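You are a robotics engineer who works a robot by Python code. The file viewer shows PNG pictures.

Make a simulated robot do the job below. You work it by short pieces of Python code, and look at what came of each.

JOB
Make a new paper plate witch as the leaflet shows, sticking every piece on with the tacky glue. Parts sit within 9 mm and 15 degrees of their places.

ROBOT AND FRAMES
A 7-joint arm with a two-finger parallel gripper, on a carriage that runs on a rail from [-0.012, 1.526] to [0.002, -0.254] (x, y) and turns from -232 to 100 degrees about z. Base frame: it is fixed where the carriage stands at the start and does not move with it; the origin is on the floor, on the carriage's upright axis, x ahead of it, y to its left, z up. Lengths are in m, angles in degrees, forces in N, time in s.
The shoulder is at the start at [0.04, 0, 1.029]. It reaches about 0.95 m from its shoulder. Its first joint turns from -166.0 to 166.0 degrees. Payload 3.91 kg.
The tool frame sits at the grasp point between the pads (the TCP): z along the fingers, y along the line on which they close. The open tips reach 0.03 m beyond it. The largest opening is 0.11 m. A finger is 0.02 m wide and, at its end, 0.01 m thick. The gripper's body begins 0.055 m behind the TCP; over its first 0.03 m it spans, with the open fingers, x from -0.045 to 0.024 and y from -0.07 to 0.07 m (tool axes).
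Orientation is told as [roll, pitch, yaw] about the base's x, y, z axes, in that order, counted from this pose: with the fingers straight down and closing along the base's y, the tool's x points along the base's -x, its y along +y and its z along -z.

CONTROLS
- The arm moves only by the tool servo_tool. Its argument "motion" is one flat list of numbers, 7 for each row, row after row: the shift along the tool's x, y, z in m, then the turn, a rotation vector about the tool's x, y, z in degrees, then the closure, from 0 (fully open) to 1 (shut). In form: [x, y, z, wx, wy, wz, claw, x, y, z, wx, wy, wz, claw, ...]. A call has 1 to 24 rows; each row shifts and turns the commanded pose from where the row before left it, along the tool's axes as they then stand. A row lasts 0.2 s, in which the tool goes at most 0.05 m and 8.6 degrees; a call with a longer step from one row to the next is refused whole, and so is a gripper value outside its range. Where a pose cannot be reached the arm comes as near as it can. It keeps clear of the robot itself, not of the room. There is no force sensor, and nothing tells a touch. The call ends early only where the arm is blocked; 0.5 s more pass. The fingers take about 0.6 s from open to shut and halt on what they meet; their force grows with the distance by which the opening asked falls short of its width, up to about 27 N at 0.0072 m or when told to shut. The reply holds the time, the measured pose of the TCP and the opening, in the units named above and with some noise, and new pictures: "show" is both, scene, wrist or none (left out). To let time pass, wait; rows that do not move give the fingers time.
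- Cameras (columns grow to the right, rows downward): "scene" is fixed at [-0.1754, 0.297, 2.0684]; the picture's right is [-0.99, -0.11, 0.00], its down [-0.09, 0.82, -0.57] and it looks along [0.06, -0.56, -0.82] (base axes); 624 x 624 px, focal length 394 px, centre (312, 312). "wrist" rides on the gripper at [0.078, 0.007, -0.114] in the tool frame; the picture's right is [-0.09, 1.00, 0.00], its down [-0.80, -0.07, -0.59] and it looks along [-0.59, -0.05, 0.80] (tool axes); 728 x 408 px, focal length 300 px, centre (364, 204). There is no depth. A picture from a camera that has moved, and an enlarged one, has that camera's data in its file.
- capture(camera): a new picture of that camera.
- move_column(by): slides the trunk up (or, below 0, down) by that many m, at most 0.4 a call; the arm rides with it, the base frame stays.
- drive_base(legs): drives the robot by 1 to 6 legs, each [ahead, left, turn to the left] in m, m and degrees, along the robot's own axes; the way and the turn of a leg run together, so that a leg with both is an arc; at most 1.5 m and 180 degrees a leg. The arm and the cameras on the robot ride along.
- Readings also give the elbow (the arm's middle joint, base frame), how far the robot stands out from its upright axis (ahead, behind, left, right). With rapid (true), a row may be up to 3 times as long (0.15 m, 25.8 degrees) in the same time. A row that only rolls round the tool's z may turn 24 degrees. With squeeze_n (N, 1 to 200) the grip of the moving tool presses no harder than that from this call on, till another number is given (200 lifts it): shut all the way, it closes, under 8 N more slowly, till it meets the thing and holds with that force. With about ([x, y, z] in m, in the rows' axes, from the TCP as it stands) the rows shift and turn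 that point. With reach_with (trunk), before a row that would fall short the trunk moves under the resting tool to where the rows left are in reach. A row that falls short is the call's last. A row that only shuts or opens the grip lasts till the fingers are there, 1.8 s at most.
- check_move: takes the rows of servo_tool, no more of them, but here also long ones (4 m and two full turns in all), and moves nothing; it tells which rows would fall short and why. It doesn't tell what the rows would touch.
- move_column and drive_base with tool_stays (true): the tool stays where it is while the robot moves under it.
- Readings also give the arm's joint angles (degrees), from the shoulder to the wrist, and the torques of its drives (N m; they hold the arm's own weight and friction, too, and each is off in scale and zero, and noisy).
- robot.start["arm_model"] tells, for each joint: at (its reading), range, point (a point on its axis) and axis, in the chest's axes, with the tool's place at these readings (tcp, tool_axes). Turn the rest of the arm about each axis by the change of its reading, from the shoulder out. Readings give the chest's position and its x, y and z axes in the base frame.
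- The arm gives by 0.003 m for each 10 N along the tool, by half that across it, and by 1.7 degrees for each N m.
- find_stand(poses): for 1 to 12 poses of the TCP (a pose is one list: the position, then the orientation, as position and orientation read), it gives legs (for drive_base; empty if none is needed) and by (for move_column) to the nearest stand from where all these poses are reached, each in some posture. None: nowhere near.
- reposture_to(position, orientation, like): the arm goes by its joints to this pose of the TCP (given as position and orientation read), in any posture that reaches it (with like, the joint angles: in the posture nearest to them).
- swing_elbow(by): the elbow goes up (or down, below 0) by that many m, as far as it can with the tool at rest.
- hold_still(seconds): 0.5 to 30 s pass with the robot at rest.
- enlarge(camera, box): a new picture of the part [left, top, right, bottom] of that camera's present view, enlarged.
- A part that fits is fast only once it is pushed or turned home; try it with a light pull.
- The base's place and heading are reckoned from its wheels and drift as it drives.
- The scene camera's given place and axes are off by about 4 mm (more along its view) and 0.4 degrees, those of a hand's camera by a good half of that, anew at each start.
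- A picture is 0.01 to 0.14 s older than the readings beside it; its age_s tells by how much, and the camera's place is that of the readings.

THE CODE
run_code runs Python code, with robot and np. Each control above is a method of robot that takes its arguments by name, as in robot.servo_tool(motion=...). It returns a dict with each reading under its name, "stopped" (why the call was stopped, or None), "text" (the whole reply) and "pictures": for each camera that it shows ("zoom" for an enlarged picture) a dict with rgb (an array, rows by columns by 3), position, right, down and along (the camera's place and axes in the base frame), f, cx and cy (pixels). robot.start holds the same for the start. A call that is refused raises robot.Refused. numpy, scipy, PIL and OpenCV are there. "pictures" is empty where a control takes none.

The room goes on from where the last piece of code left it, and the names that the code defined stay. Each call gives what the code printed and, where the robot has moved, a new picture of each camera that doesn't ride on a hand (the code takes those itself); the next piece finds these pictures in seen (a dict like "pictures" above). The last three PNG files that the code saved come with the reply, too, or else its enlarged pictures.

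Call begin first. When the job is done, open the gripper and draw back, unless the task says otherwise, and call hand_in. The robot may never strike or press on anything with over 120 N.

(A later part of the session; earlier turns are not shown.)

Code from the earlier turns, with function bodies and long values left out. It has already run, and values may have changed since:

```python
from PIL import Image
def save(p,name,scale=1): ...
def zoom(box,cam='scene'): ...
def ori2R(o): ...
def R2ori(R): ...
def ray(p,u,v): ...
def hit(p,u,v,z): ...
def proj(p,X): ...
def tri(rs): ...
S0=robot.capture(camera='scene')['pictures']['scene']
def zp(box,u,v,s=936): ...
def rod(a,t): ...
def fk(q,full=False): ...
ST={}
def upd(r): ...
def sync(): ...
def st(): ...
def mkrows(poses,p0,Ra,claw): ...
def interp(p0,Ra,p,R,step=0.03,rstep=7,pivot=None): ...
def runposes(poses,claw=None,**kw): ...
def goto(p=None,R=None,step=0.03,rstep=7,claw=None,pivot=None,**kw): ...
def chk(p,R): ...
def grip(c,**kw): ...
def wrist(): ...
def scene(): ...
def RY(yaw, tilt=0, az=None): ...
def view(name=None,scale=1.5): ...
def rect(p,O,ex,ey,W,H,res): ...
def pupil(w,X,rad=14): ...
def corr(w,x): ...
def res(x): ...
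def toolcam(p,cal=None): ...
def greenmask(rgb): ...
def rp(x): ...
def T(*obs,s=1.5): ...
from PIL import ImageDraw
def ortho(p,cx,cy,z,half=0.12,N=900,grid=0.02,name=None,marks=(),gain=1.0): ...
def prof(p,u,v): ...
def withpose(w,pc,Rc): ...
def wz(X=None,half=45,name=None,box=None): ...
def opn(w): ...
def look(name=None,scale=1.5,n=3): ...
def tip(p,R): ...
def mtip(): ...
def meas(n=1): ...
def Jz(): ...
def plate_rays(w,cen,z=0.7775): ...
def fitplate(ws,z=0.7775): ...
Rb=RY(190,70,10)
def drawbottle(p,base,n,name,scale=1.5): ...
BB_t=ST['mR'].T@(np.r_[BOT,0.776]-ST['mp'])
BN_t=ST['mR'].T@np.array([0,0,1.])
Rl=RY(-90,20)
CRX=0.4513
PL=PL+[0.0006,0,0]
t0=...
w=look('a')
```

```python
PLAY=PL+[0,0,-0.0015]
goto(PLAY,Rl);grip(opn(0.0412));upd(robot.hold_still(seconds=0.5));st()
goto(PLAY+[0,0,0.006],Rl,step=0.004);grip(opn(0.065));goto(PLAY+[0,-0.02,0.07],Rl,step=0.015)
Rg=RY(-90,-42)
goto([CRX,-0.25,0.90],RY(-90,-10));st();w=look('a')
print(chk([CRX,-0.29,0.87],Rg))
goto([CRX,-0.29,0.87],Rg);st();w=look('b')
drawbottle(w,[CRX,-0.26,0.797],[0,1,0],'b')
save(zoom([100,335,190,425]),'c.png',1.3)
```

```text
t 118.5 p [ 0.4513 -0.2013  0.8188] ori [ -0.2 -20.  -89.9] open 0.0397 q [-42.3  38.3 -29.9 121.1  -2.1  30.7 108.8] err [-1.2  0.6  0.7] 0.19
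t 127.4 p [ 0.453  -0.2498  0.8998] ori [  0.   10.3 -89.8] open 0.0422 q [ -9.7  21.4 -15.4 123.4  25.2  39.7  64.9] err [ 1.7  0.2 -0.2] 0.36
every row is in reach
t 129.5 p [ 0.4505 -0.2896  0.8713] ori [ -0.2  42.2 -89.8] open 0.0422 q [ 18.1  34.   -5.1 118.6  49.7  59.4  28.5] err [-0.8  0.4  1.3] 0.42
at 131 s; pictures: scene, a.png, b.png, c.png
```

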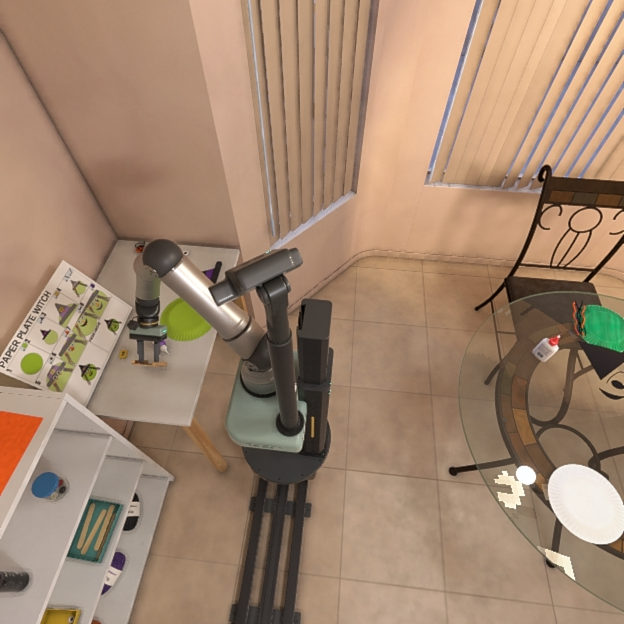

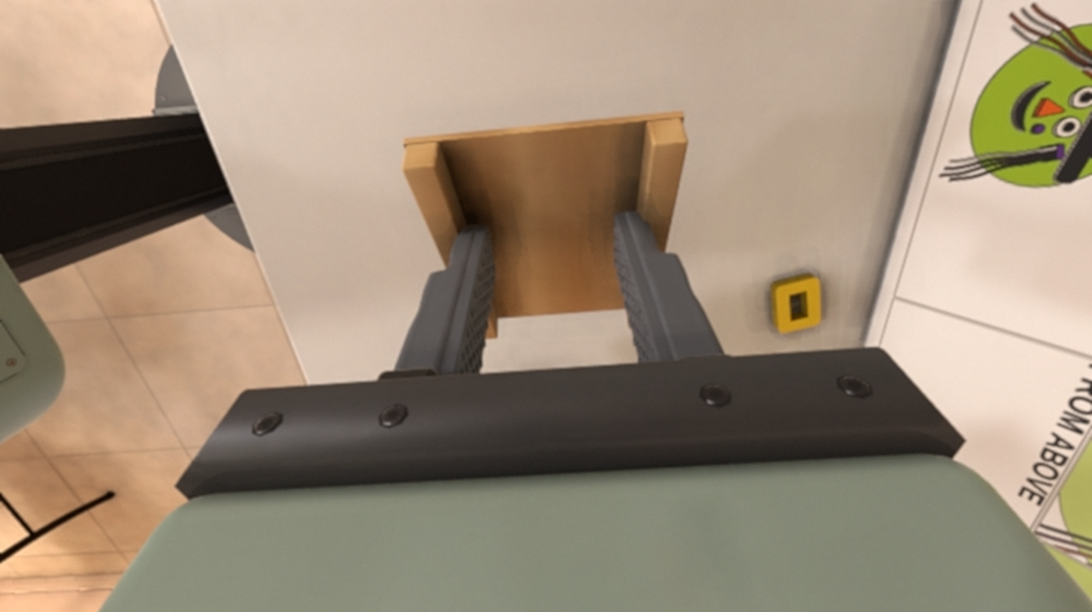

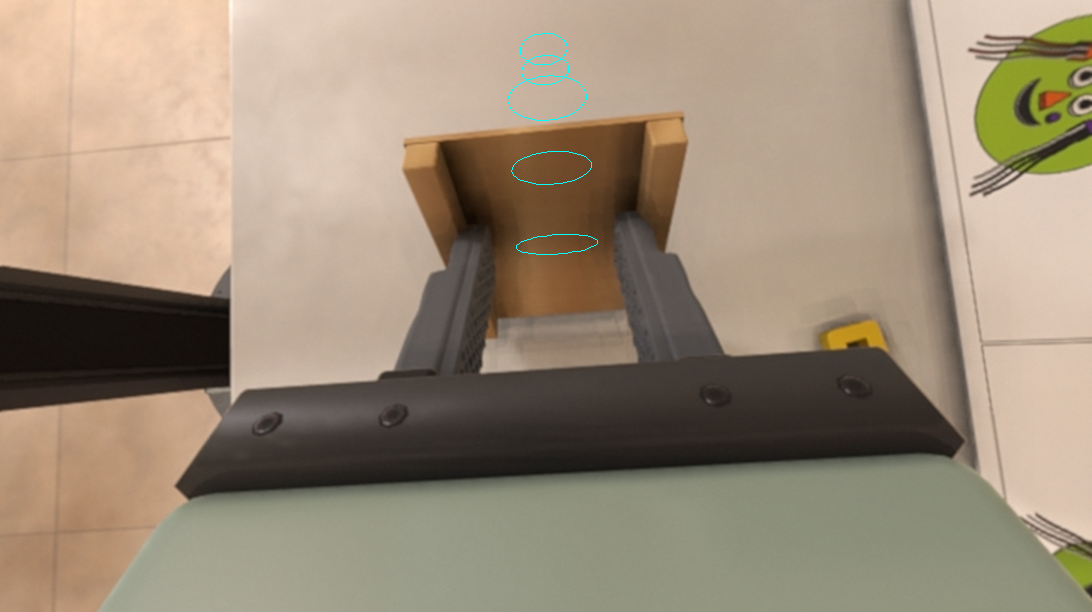

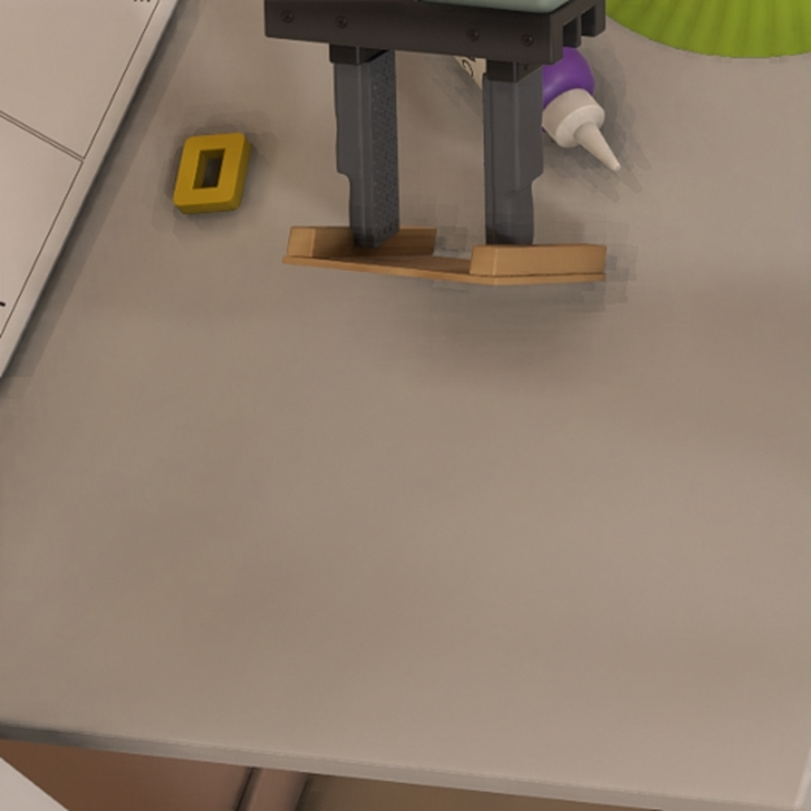

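```python
goto([CRX,-0.27,0.90],Rg,step=0.01)
goto([CRX,-0.25,0.91],RY(-90,-10),rstep=5);goto(PLAY+[0,-0.0,0.06],Rl,rstep=5,step=0.015);st();w=look('a')
save(zoom([105,315,215,425]),'c.png',1.3)
```

```text
t 137.7 p [ 0.4524 -0.2014  0.8772] ori [ -0.2 -19.9 -90.2] open 0.0422 q [-42.4  29.8 -30.1 120.5  -7.4  38.9 111.2] err [-0.1  0.5 -0.9] 0.34
at 138 s; pictures: scene, a.png, c.png
```

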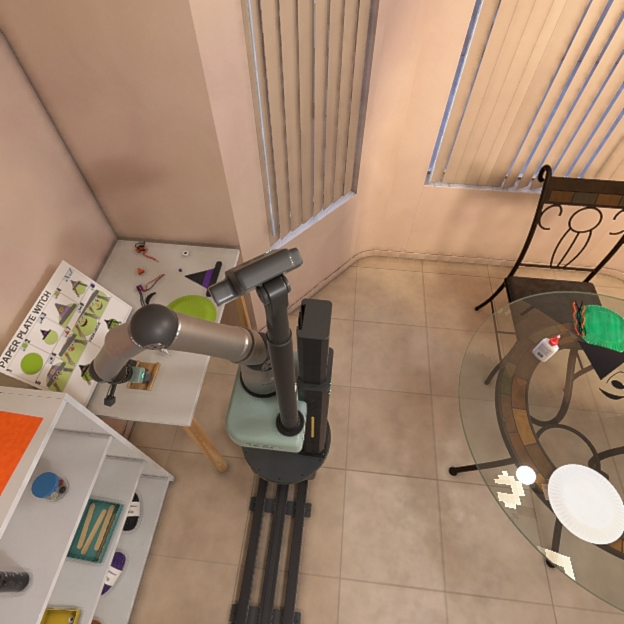

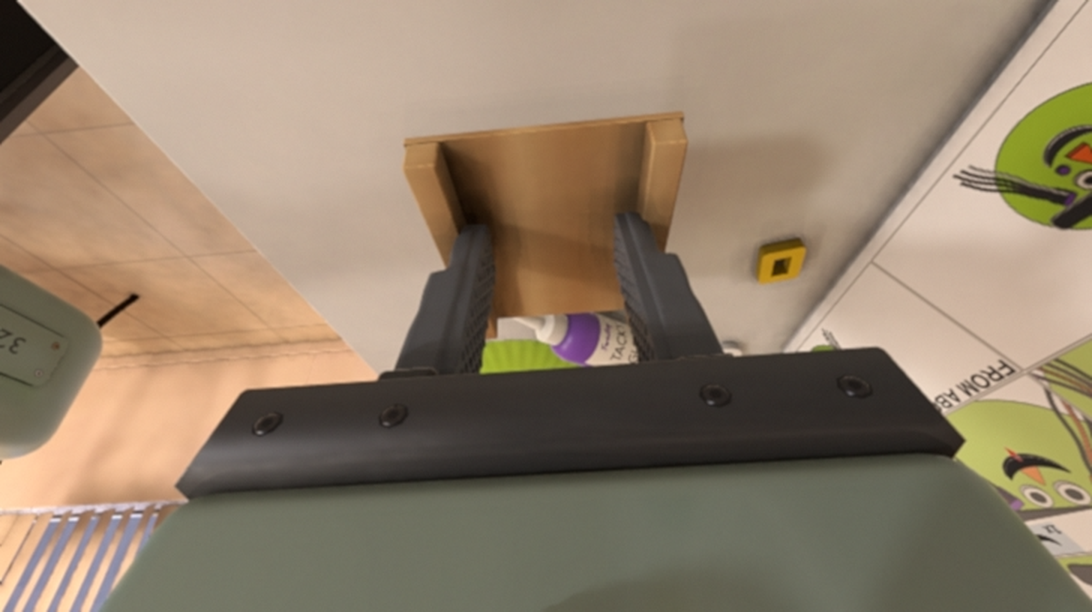

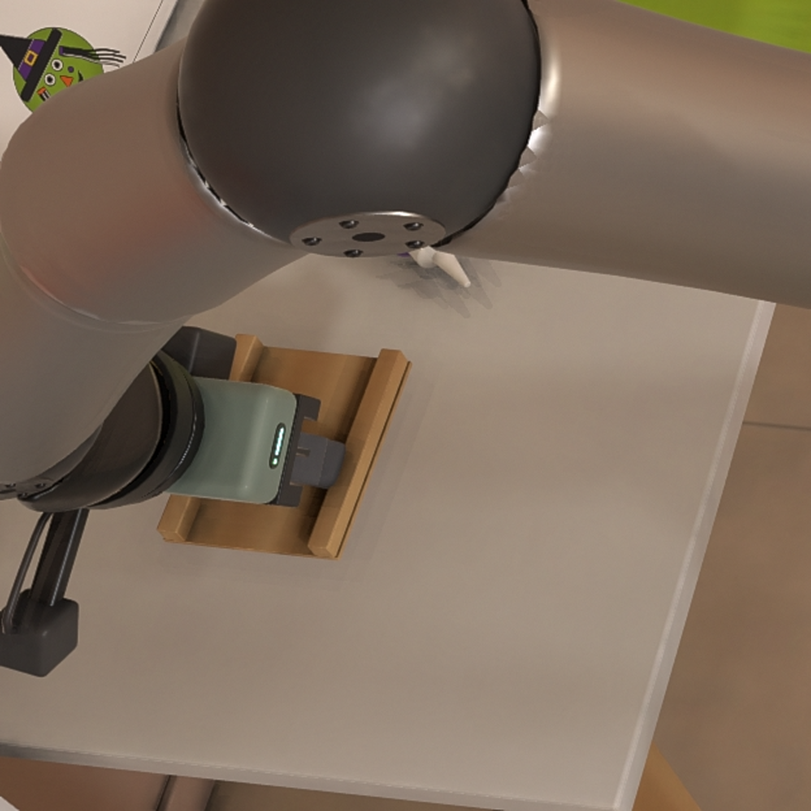

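```python
goto(PLAY+[0,0,0.01],Rl,step=0.012)
for dz in (0.004,0.002,0.0005):
    goto(PLAY+[0,0,dz],Rl,step=0.004);meas();print(dz,mtip().round(4),ST['tau'])
    if dz==0.004: t0=ST['tau'].copy()
    if ST['tau'][1]-t0[1]>1.5: break
grip(opn(0.025),squeeze_n=10);upd(robot.hold_still(seconds=0.5));st()
goto(PLAY+[0,0,0.03],Rl,step=0.008);w=look('a')
```

```text
0.004 [ 0.4511 -0.2116  0.7928] [ -0.7  -17.19  -2.87  -4.7   -0.18   0.23   0.13]
0.002 [ 0.4523 -0.2105  0.7909] [ -0.08 -16.85  -2.73  -4.57  -0.17   0.12   0.11]
0.0005 [ 0.4522 -0.2101  0.7901] [ -0.77 -16.37  -2.97  -4.25  -0.27   0.18   0.09]
t 146.2 p [ 0.4524 -0.1993  0.8182] ori [ -0.1 -19.9 -90.2] open 0.0247 q [-40.5  37.6 -27.7 121.1  -4.7  30.9 111.4] err [-0.1  2.6 -0.4] 0.27
at 147 s; pictures: scene, a.png
```

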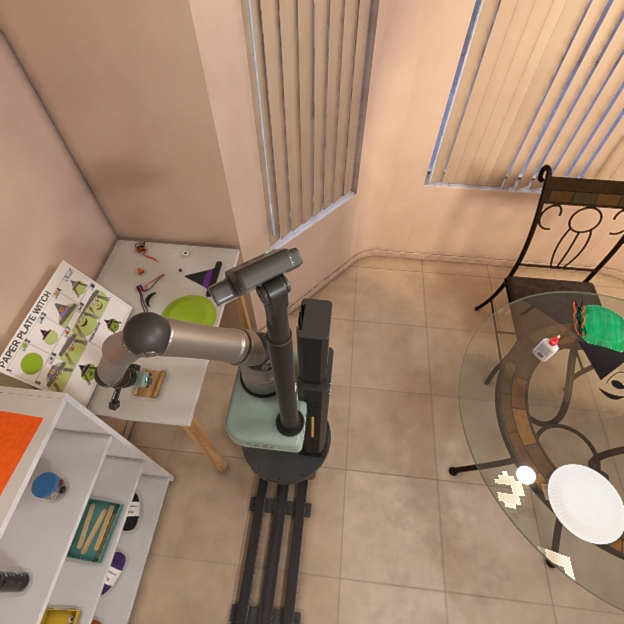

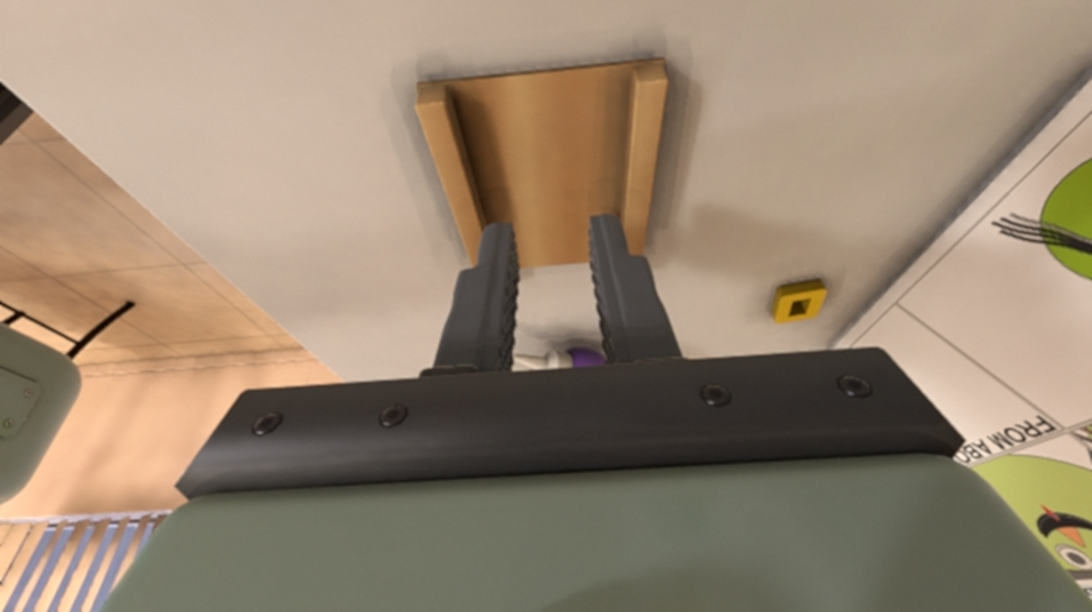

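```python
goto(PLAY+[0,-0.02,0.09],Rl,step=0.02,claw=0,squeeze_n=200)
goto([0.46,-0.40,0.95],RY(-90,0));st();w=look('a');W2=w
print(fitplate([w]))
ortho(w,0.45,-0.42,0.795,0.15,name='b')
goto([0.45,-0.55,0.97],RY(-90,0));w=look()
save(zoom([110,280,230,400]),'c.png',1.3)
```

```text
t 150.5 p [ 0.4604 -0.3999  0.9497] ori [ -0.2   0.3 -89.9] open 0.1099 q [ -3.6  20.5 -26.4 115.2  12.4  47.2  60.2] err [ 0.4  0.1 -0.3] 0.37
(array([ 0.4011, -0.5067,  0.1098]), 20, np.float64(0.00019))
at 152 s; pictures: scene, a.png, b.png, c.png
```

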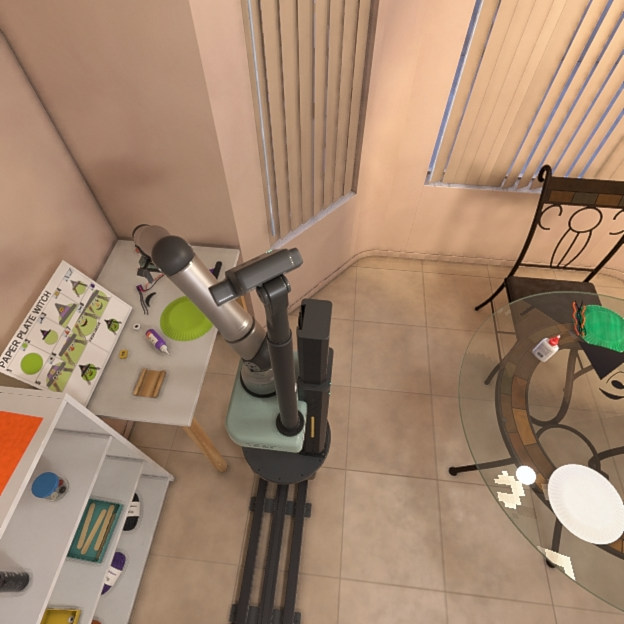

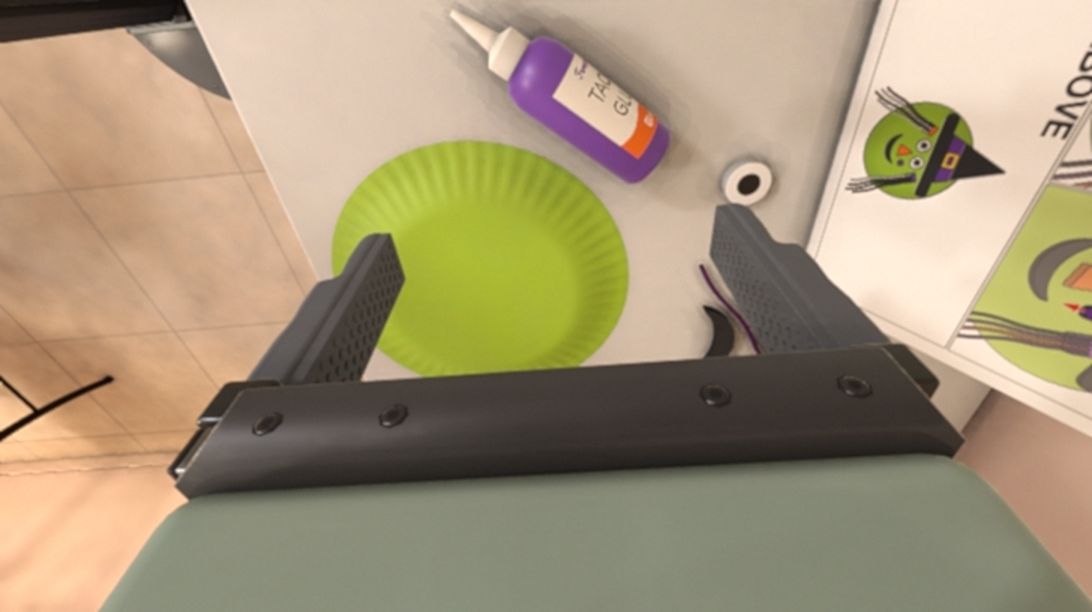

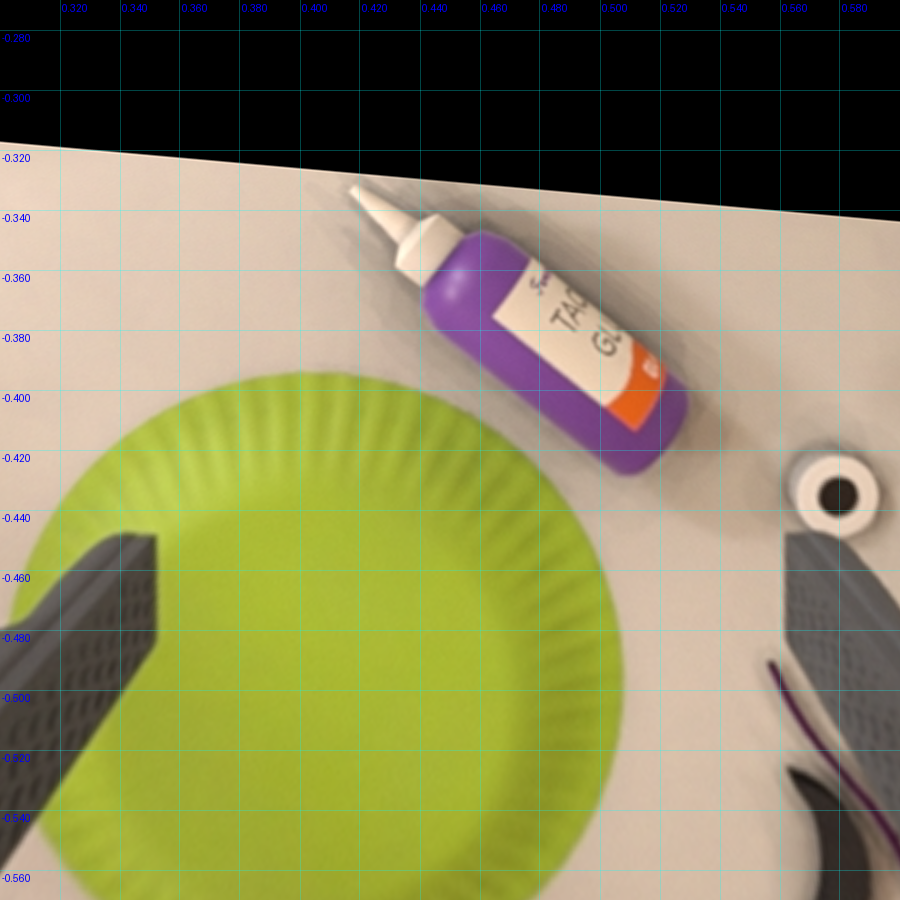

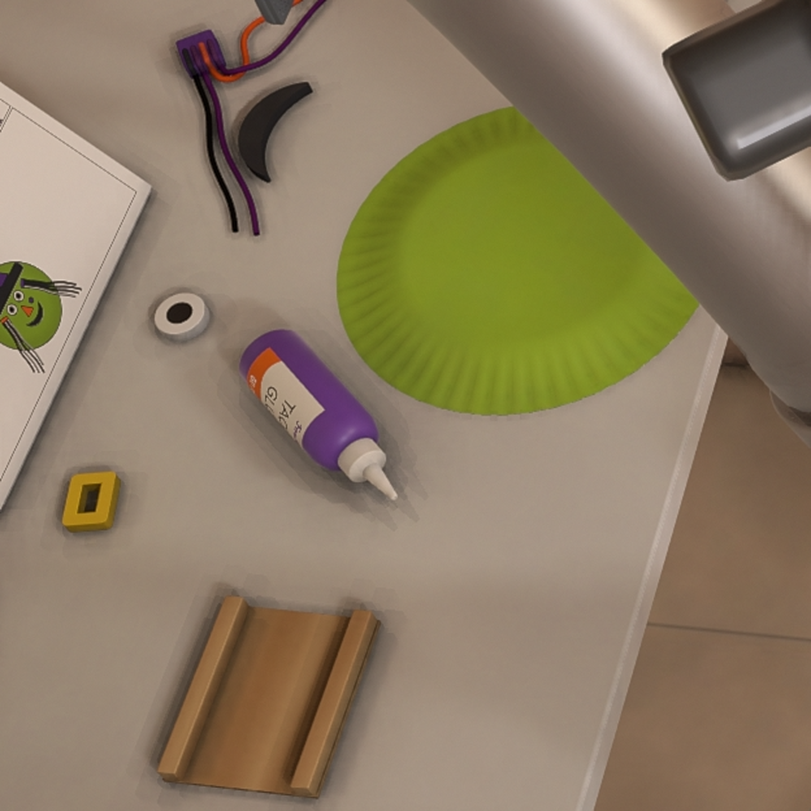

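```python
PC=np.array([0.4011,-0.5067]);print(fitplate([W2]))
Rp=RY(-38.7,-48)@rod(np.array([0,0,1.]),np.radians(80))
pp=[0.45,-0.36,0.93]
print(chk(pp,Rp))
goto(pp,Rp,rstep=6);st();meas()
c=proj(S0,ST['mp']-0.06*ST['mR'][:,2]);z=zoom([int(c[0]-45),int(c[1]-45),int(c[0]+45),int(c[1]+45)])
I=Image.fromarray(z['rgb']).resize((936,936),Image.LANCZOS);d=ImageDraw.Draw(I,'RGBA')
for x in np.arange(-0.08,0.101,0.02):
    q=proj(z,[ST['mp']+ST['mR']@[x,0,zz] for zz in(-0.2,0.04)])*1.5;d.line([tuple(a) for a in q],fill=(0,255,255,110));d.text(tuple(q[1]),'%.2f'%x)
for zz in np.arange(-0.2,0.041,0.02):
    q=proj(z,[ST['mp']+ST['mR']@[x,0,zz] for x in(-0.08,0.1)])*1.5;d.line([tuple(a) for a in q],fill=(0,255,255,110));d.text(tuple(q[0]),'%.2f'%zz)
I.save('a.png')
```

```text
(array([ 0.4005, -0.5086,  0.1098]), 79, np.float64(0.00011))
every row is in reach
t 155.1 p [ 0.4492 -0.3599  0.9289] ori [ -47.7    7.4 -121.8] open 0.1099 q [  2.8  44.  -25.2  93.   24.   96.4  80.8] err [-0.8  0.1 -1.1] 0.23
at 155 s; pictures: scene, a.png
```

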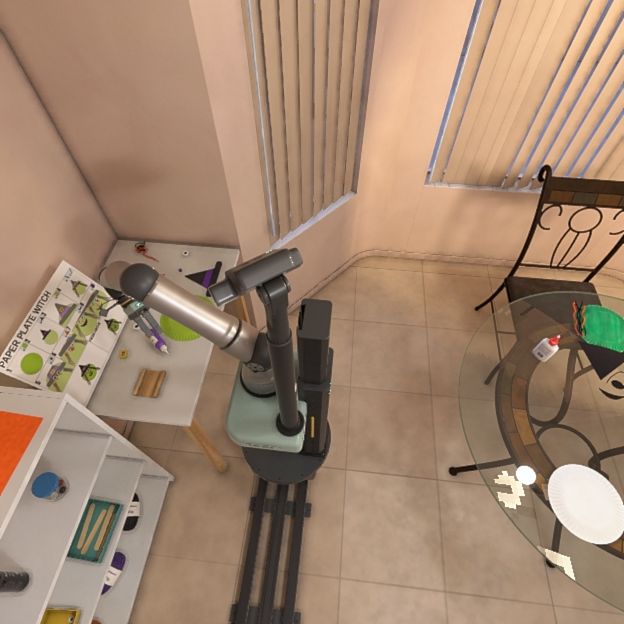

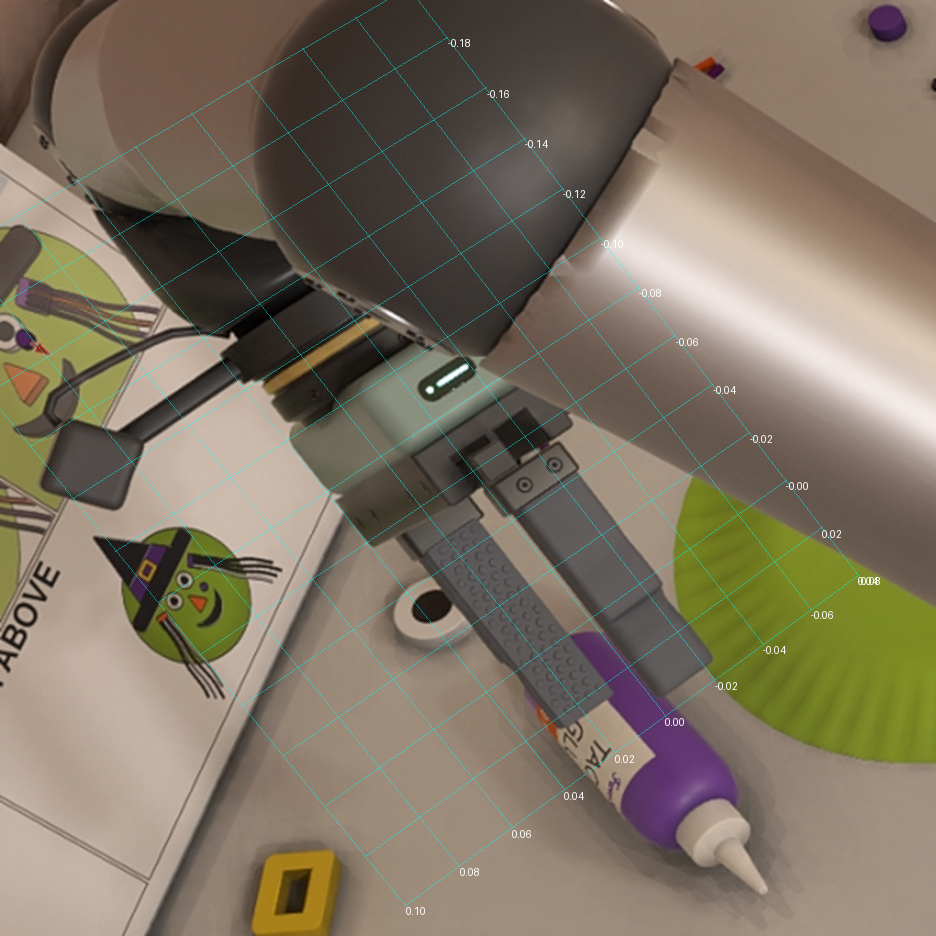

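```python
PC=np.array([0.4005,-0.5086])
azb=141.3;nb=np.array([np.cos(np.radians(azb)),np.sin(np.radians(azb)),0]);Bb=np.array([0.521,-0.4155,0.795])
Rg=RY(azb-180,-50);print(Rg[:,2])
Pg=Bb+0.04*nb-0.021*Rg[:,2]
print(chk(Pg+[0,0,0.07],Rg))
goto([0.48,-0.385,0.90],Rg,claw=opn(0.056));goto(Pg+[0,0,0.04],Rg,step=0.015);st();w=look()
drawbottle(w,Bb,nb,'a');ortho(w,0.47,-0.375,0.795,0.08,name='b',grid=0.01)
```

```text
[-0.5978  0.479  -0.6428]
every row is in reach
t 159.0 p [ 0.5018 -0.4003  0.8476] ori [ -0.5  50.3 -38.9] open 0.0552 q [19.8 58.4 -4.2 74.8 14.9 96.5  9.9] err [-0.5  0.2 -0.9] 0.48
at 159 s; pictures: scene, a.png, b.png
```

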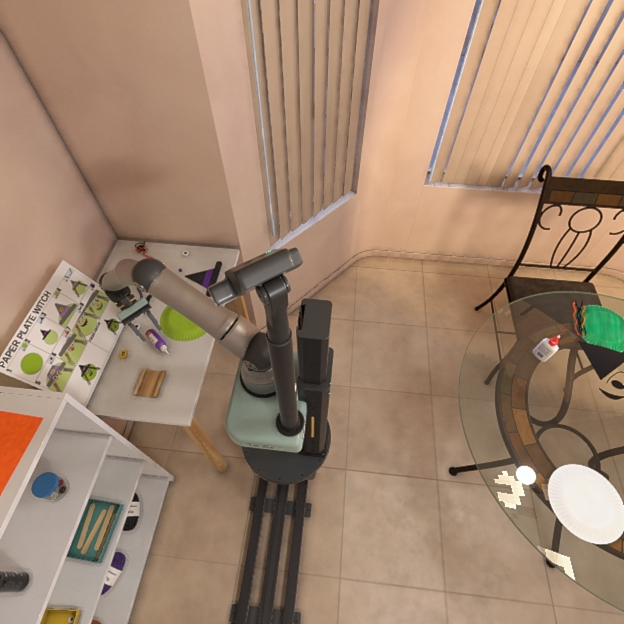

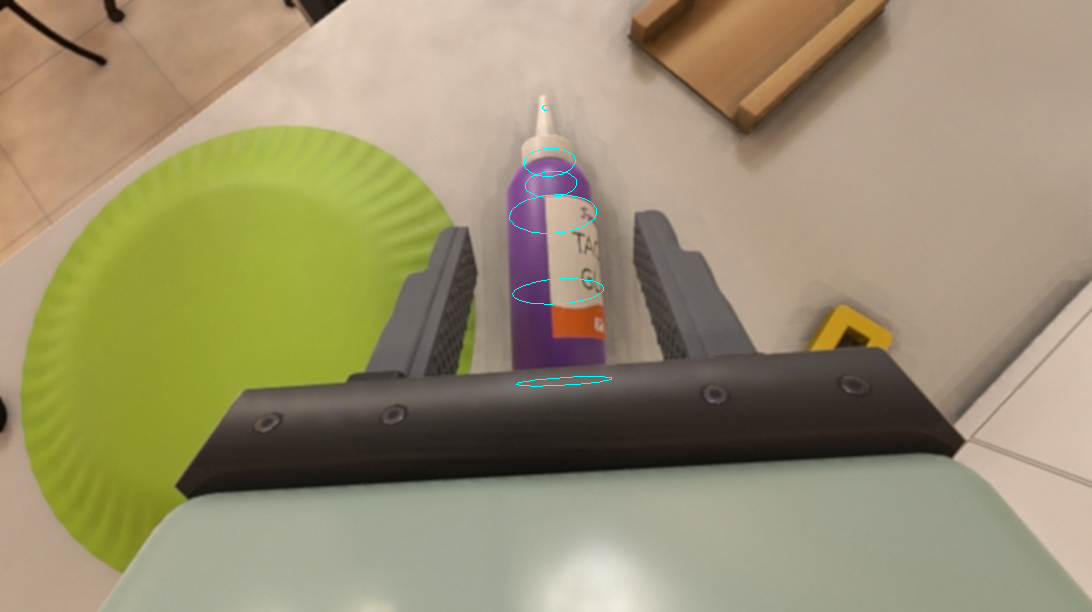

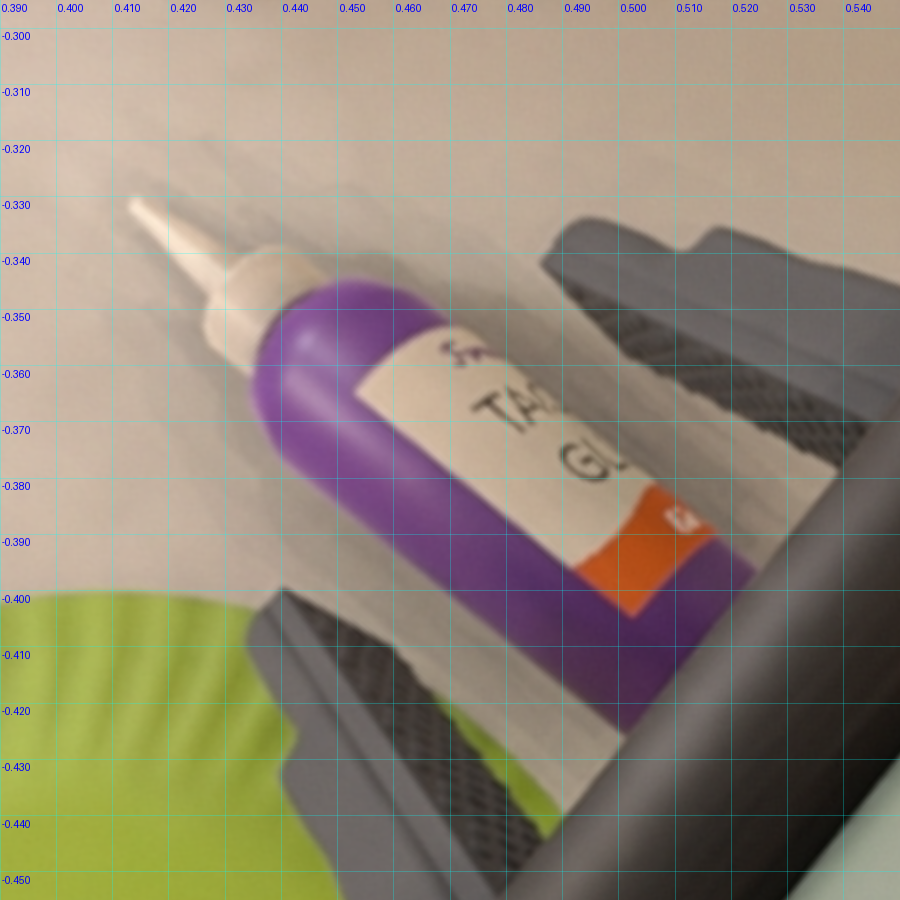

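```python
X,e=tri([ray(w,543/1.5,96/1.5),ray(W2,454/1.5,13/1.5)]);print(X,e)
Bb=np.array([0.519,-0.4155,0.7955]);Pg=Bb+0.04*nb-0.021*Rg[:,2]
goto(Pg+[0,0,0.01],Rg,step=0.012,claw=opn(0.052));goto(Pg,Rg,step=0.005);st();print(ST['tau'])
grip(1.0,squeeze_n=6);upd(robot.hold_still(seconds=0.5));st();w=look('a')
WG=w;ZG=wz(box=[290,0,440,150],name='b')
tipw=hit(ZG,0,0,0.7955)
goto(Pg+[0,0,0.05],Rg,step=0.01);st();w=look('c')
```

```text
[ 0.419  -0.3336  0.8017] [0.0011042159722418668, 0.0011042159722418586]
t 160.8 p [ 0.5002 -0.3991  0.8091] ori [ -0.4  50.3 -38.9] open 0.0526 q [20.  62.  -4.1 74.6 15.  93.1  9.1] err [-0.1  1.4  0.1] 0.41
[ -0.12 -24.48  -0.23  -5.84   0.15   0.85   0.08]
t 162.7 p [ 0.5002 -0.3991  0.8092] ori [ -0.4  50.3 -38.9] open 0.0379 q [20.  62.  -4.1 74.6 15.  93.1  9.1] err [-0.1  1.4  0.2] 0.41
t 164.4 p [ 0.4993 -0.4003  0.8577] ori [ -0.4  50.3 -38.9] open 0.0379 q [19.9 56.9 -4.2 75.9 14.7 96.8  9.9] err [-1.   0.2 -1.3] 0.41
at 164 s; pictures: scene, a.png, b.png, c.png
```

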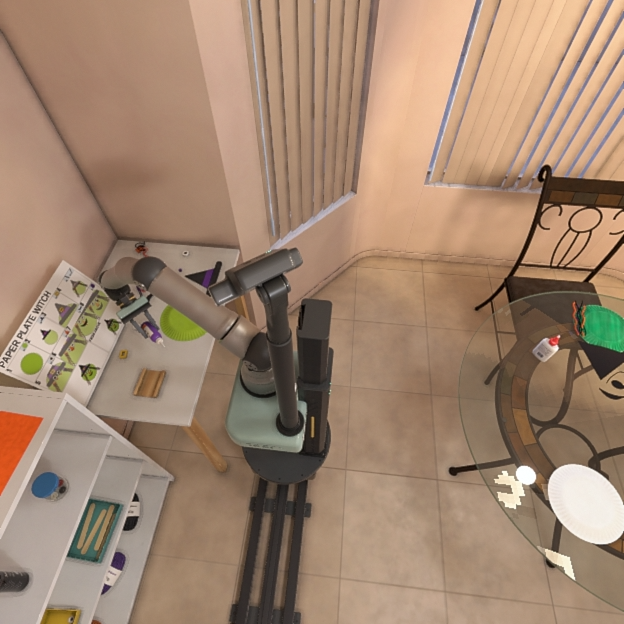

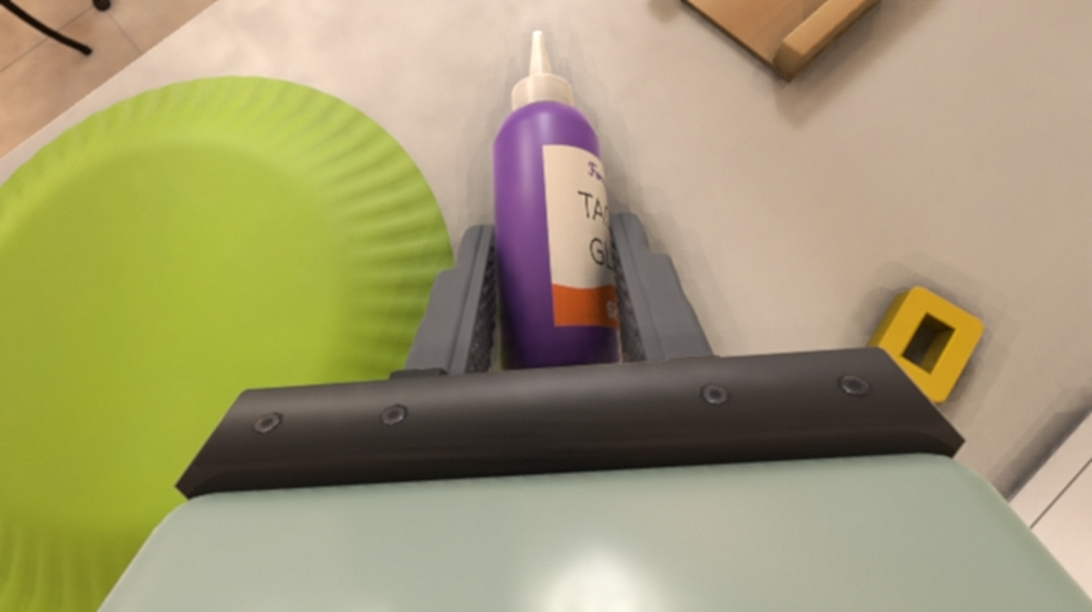

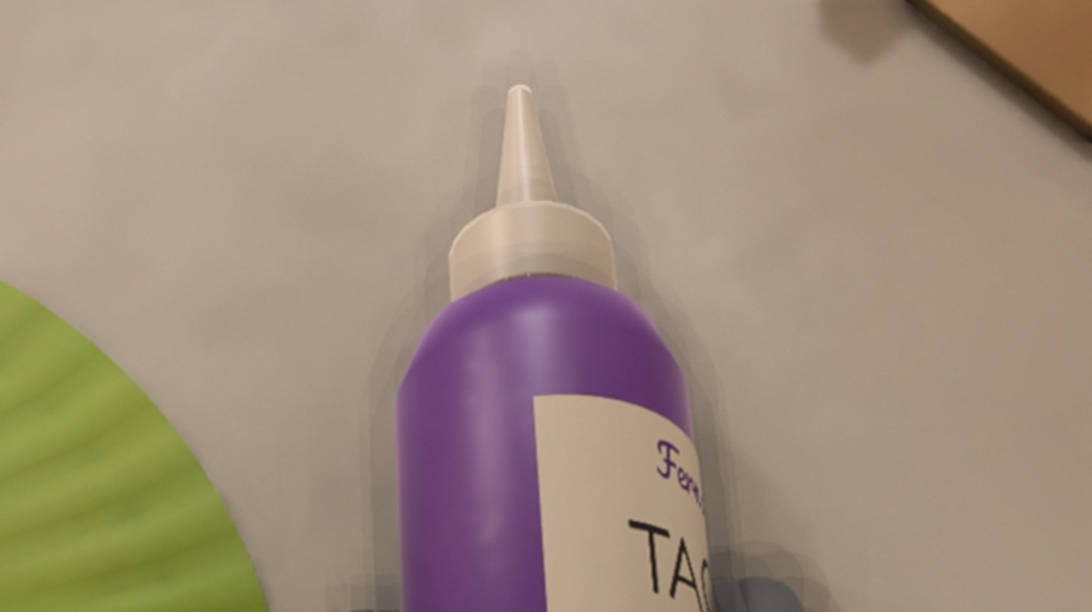

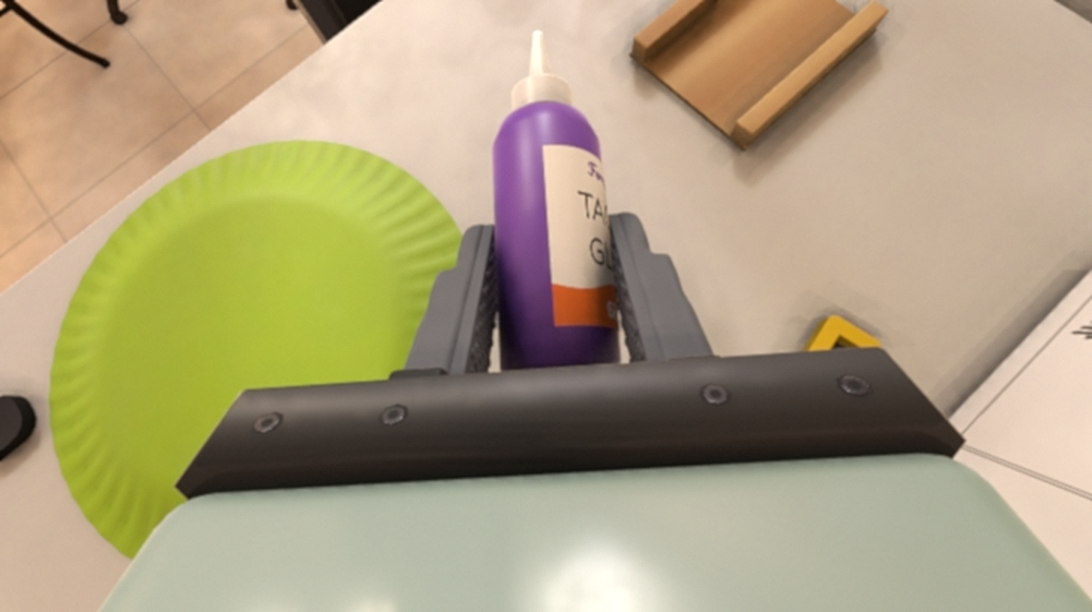

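```python
tipw=hit(ZG,519/1.5,87/1.5,0.7965);NZ_t=ZG['tR'].T@(tipw-ZG['tp']);N_t=ZG['tR'].T@nb;print(tipw,NZ_t,N_t)
Rg=RY(-90,-50);print(Rg@N_t)
BC=np.array([CRX,-0.325,0.7975]);PCR=BC+np.array([0,0.04,0])-0.021*Rg[:,2];print(PCR)
goto(PCR+[0,-0.02,0.07],Rg,rstep=6);goto(PCR+[0,0,0.03],Rg,step=0.012);st();w=look('a')
ortho(w,0.4513,-0.23,0.790,0.07,name='b',grid=0.01)
save(zoom([115,335,185,405]),'c.png',1.3)
```

```text
[ 0.4152 -0.3322  0.7965] [ 0.0596 -0.0005  0.0911] [0.6382 0.0025 0.7699]
[ 0.0025  1.     -0.006 ]
[ 0.4513 -0.3011  0.811 ]
t 167.8 p [ 0.451  -0.3011  0.8396] ori [ -0.6  49.8 -90.5] open 0.0379 q [ 23.3  41.6  -3.2 115.6  52.3  64.   22.4] err [-0.3 -0.  -1.4] 0.44
at 168 s; pictures: scene, a.png, b.png, c.png
```

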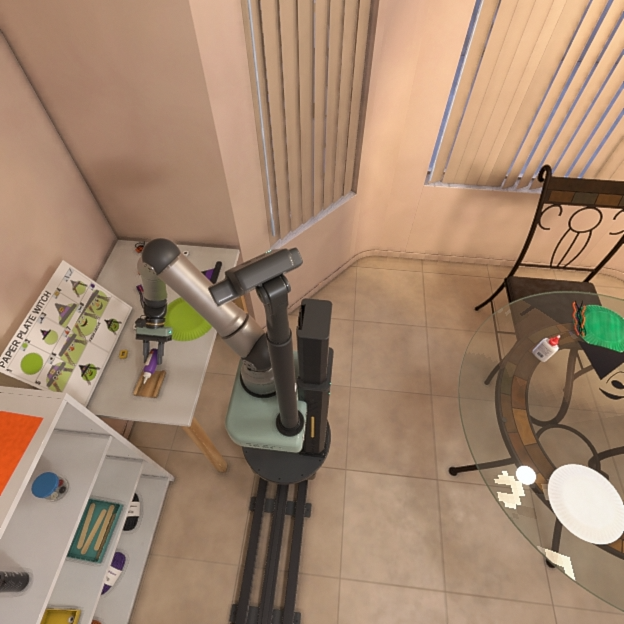

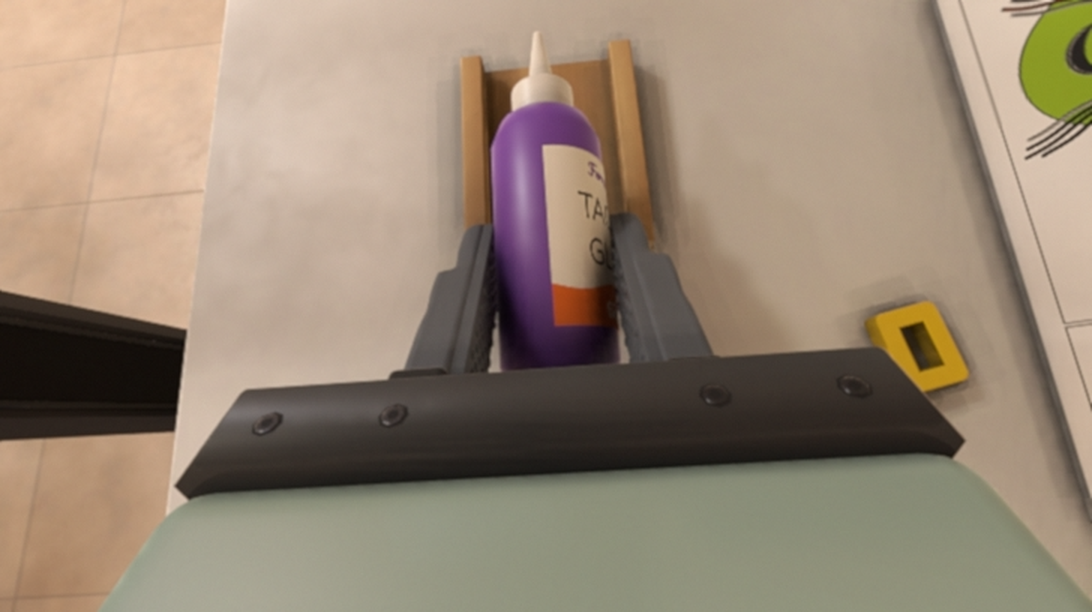

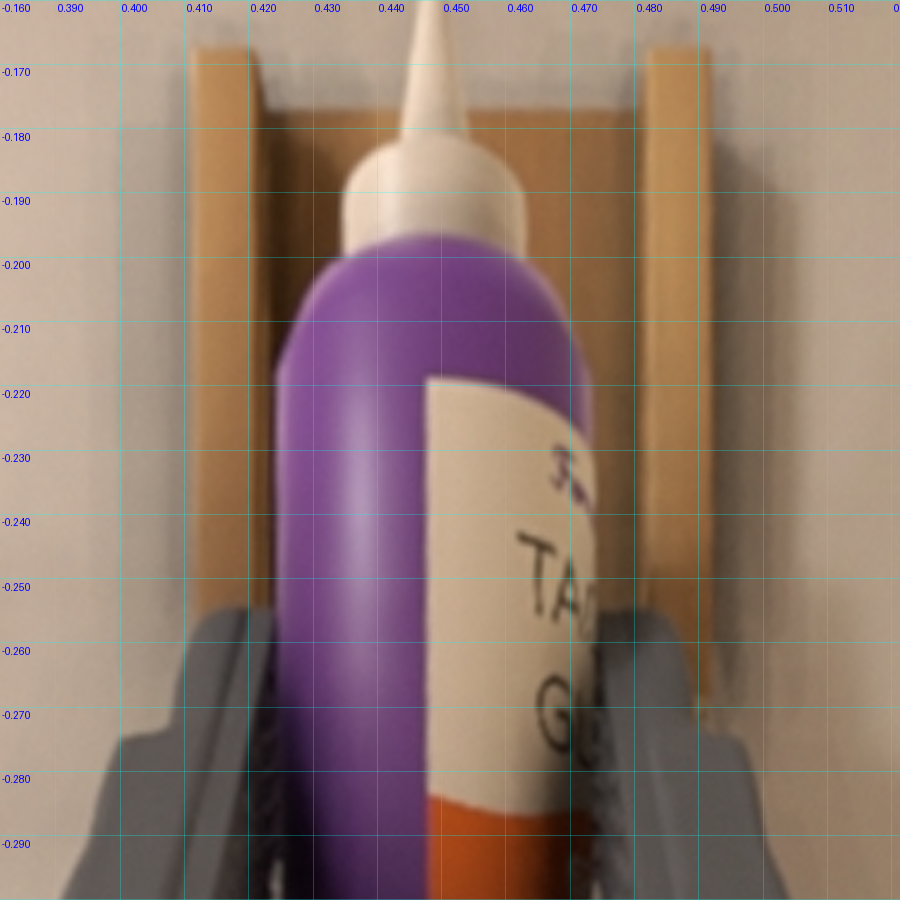

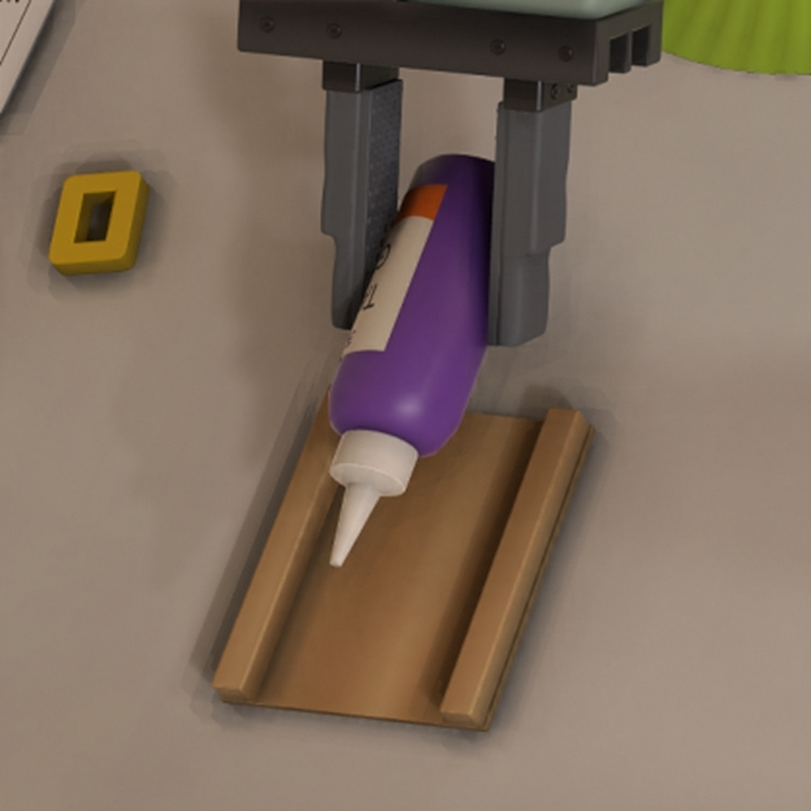

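```python
Rg=RY(-90,-52);PCR=np.array([CRX,-0.286,0.797])-0.021*Rg[:,2]
def lower(P,R,dzs,thr=1.3,quiet=False):
    for i,dz in enumerate(dzs):
        goto(P+[0,0,dz],R,step=0.008);meas()
        if not quiet: print(dz,mtip().round(4),((ST['mp']-ST['cp'])*1000).round(1),ST['tau'])
        if i==0: t0=ST['tau'].copy()
        elif ST['tau'][1]-t0[1]>thr: return dz
    return None
print(lower(PCR,Rg,(0.006,0.003,0.001,-0.0005,-0.002)))
w=look('a')
```

```text
0.006 [ 0.4507 -0.2789  0.7963] [-0.5  0.  -1.3] [ -0.46 -19.5    0.53  -3.71   0.38   0.94   0.05]
0.003 [ 0.4504 -0.2782  0.7943] [-0.8  0.7 -0.2] [ -0.11 -19.68   0.57  -3.73   0.35   0.98   0.07]
0.001 [ 0.45   -0.2792  0.7913] [-1.2 -0.3 -1.2] [ -0.01 -19.8    0.61  -3.67   0.33   0.99   0.07]
-0.0005 [ 0.45   -0.2792  0.7912] [-1.2 -0.3  0.2] [  0.04 -17.99   0.42  -3.48   0.15   0.38   0.05]
-0.0005
at 170 s; pictures: scene, a.png
```

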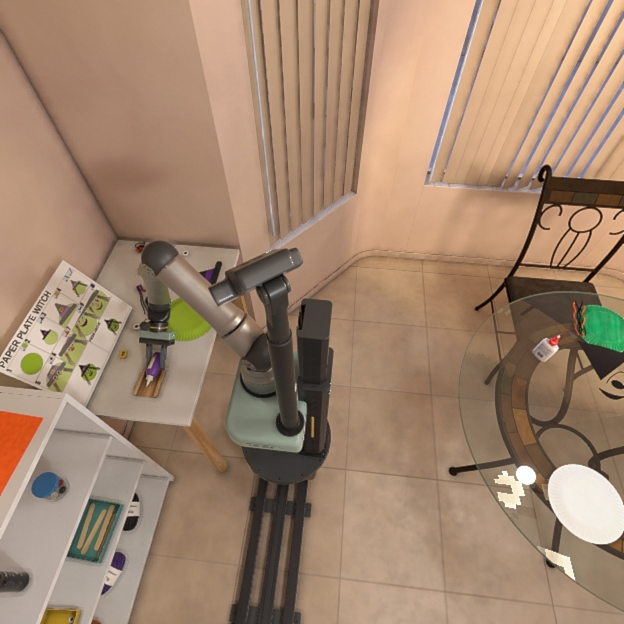

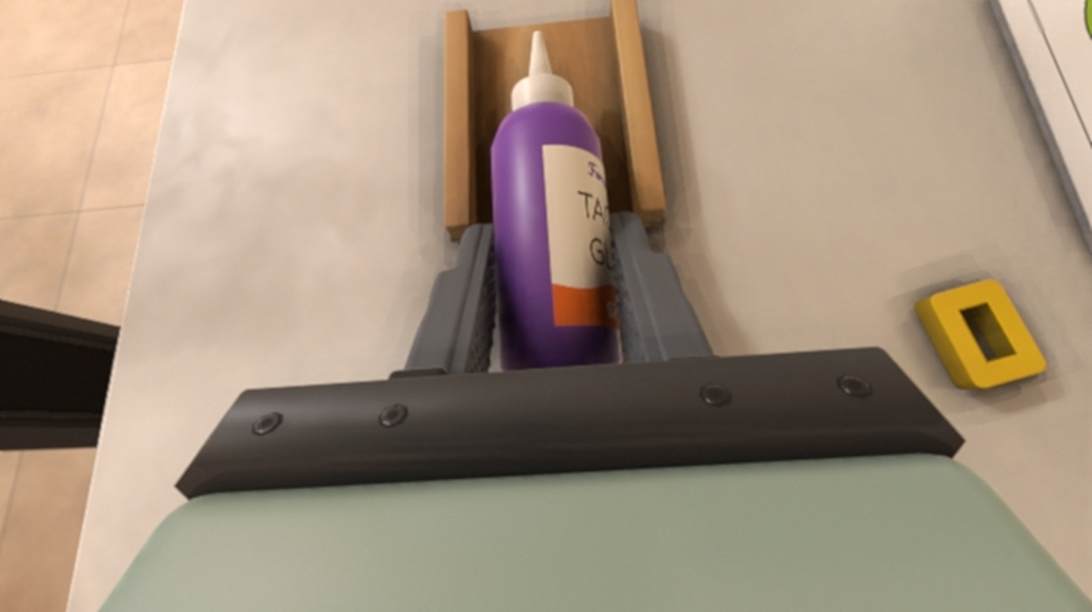

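```python
PCR=PCR+[0,0,0.0007];goto(PCR,Rg)
grip(opn(0.043));grip(opn(0.06));st();upd(robot.hold_still(seconds=1.5));w=look('a')
assert ST['open']>0.057
goto(PCR+[0,-0.015,0.05],Rg,step=0.015);w=look('b')
```

```text
t 172.2 p [ 0.4502 -0.3016  0.8115] ori [ -0.2  52.1 -90.2] open 0.0596 q [ 24.9  46.6  -2.2 113.9  53.7  63.8  19. ] err [-1.1  0.9  0.9] 0.16
at 175 s; pictures: scene, a.png, b.png
```

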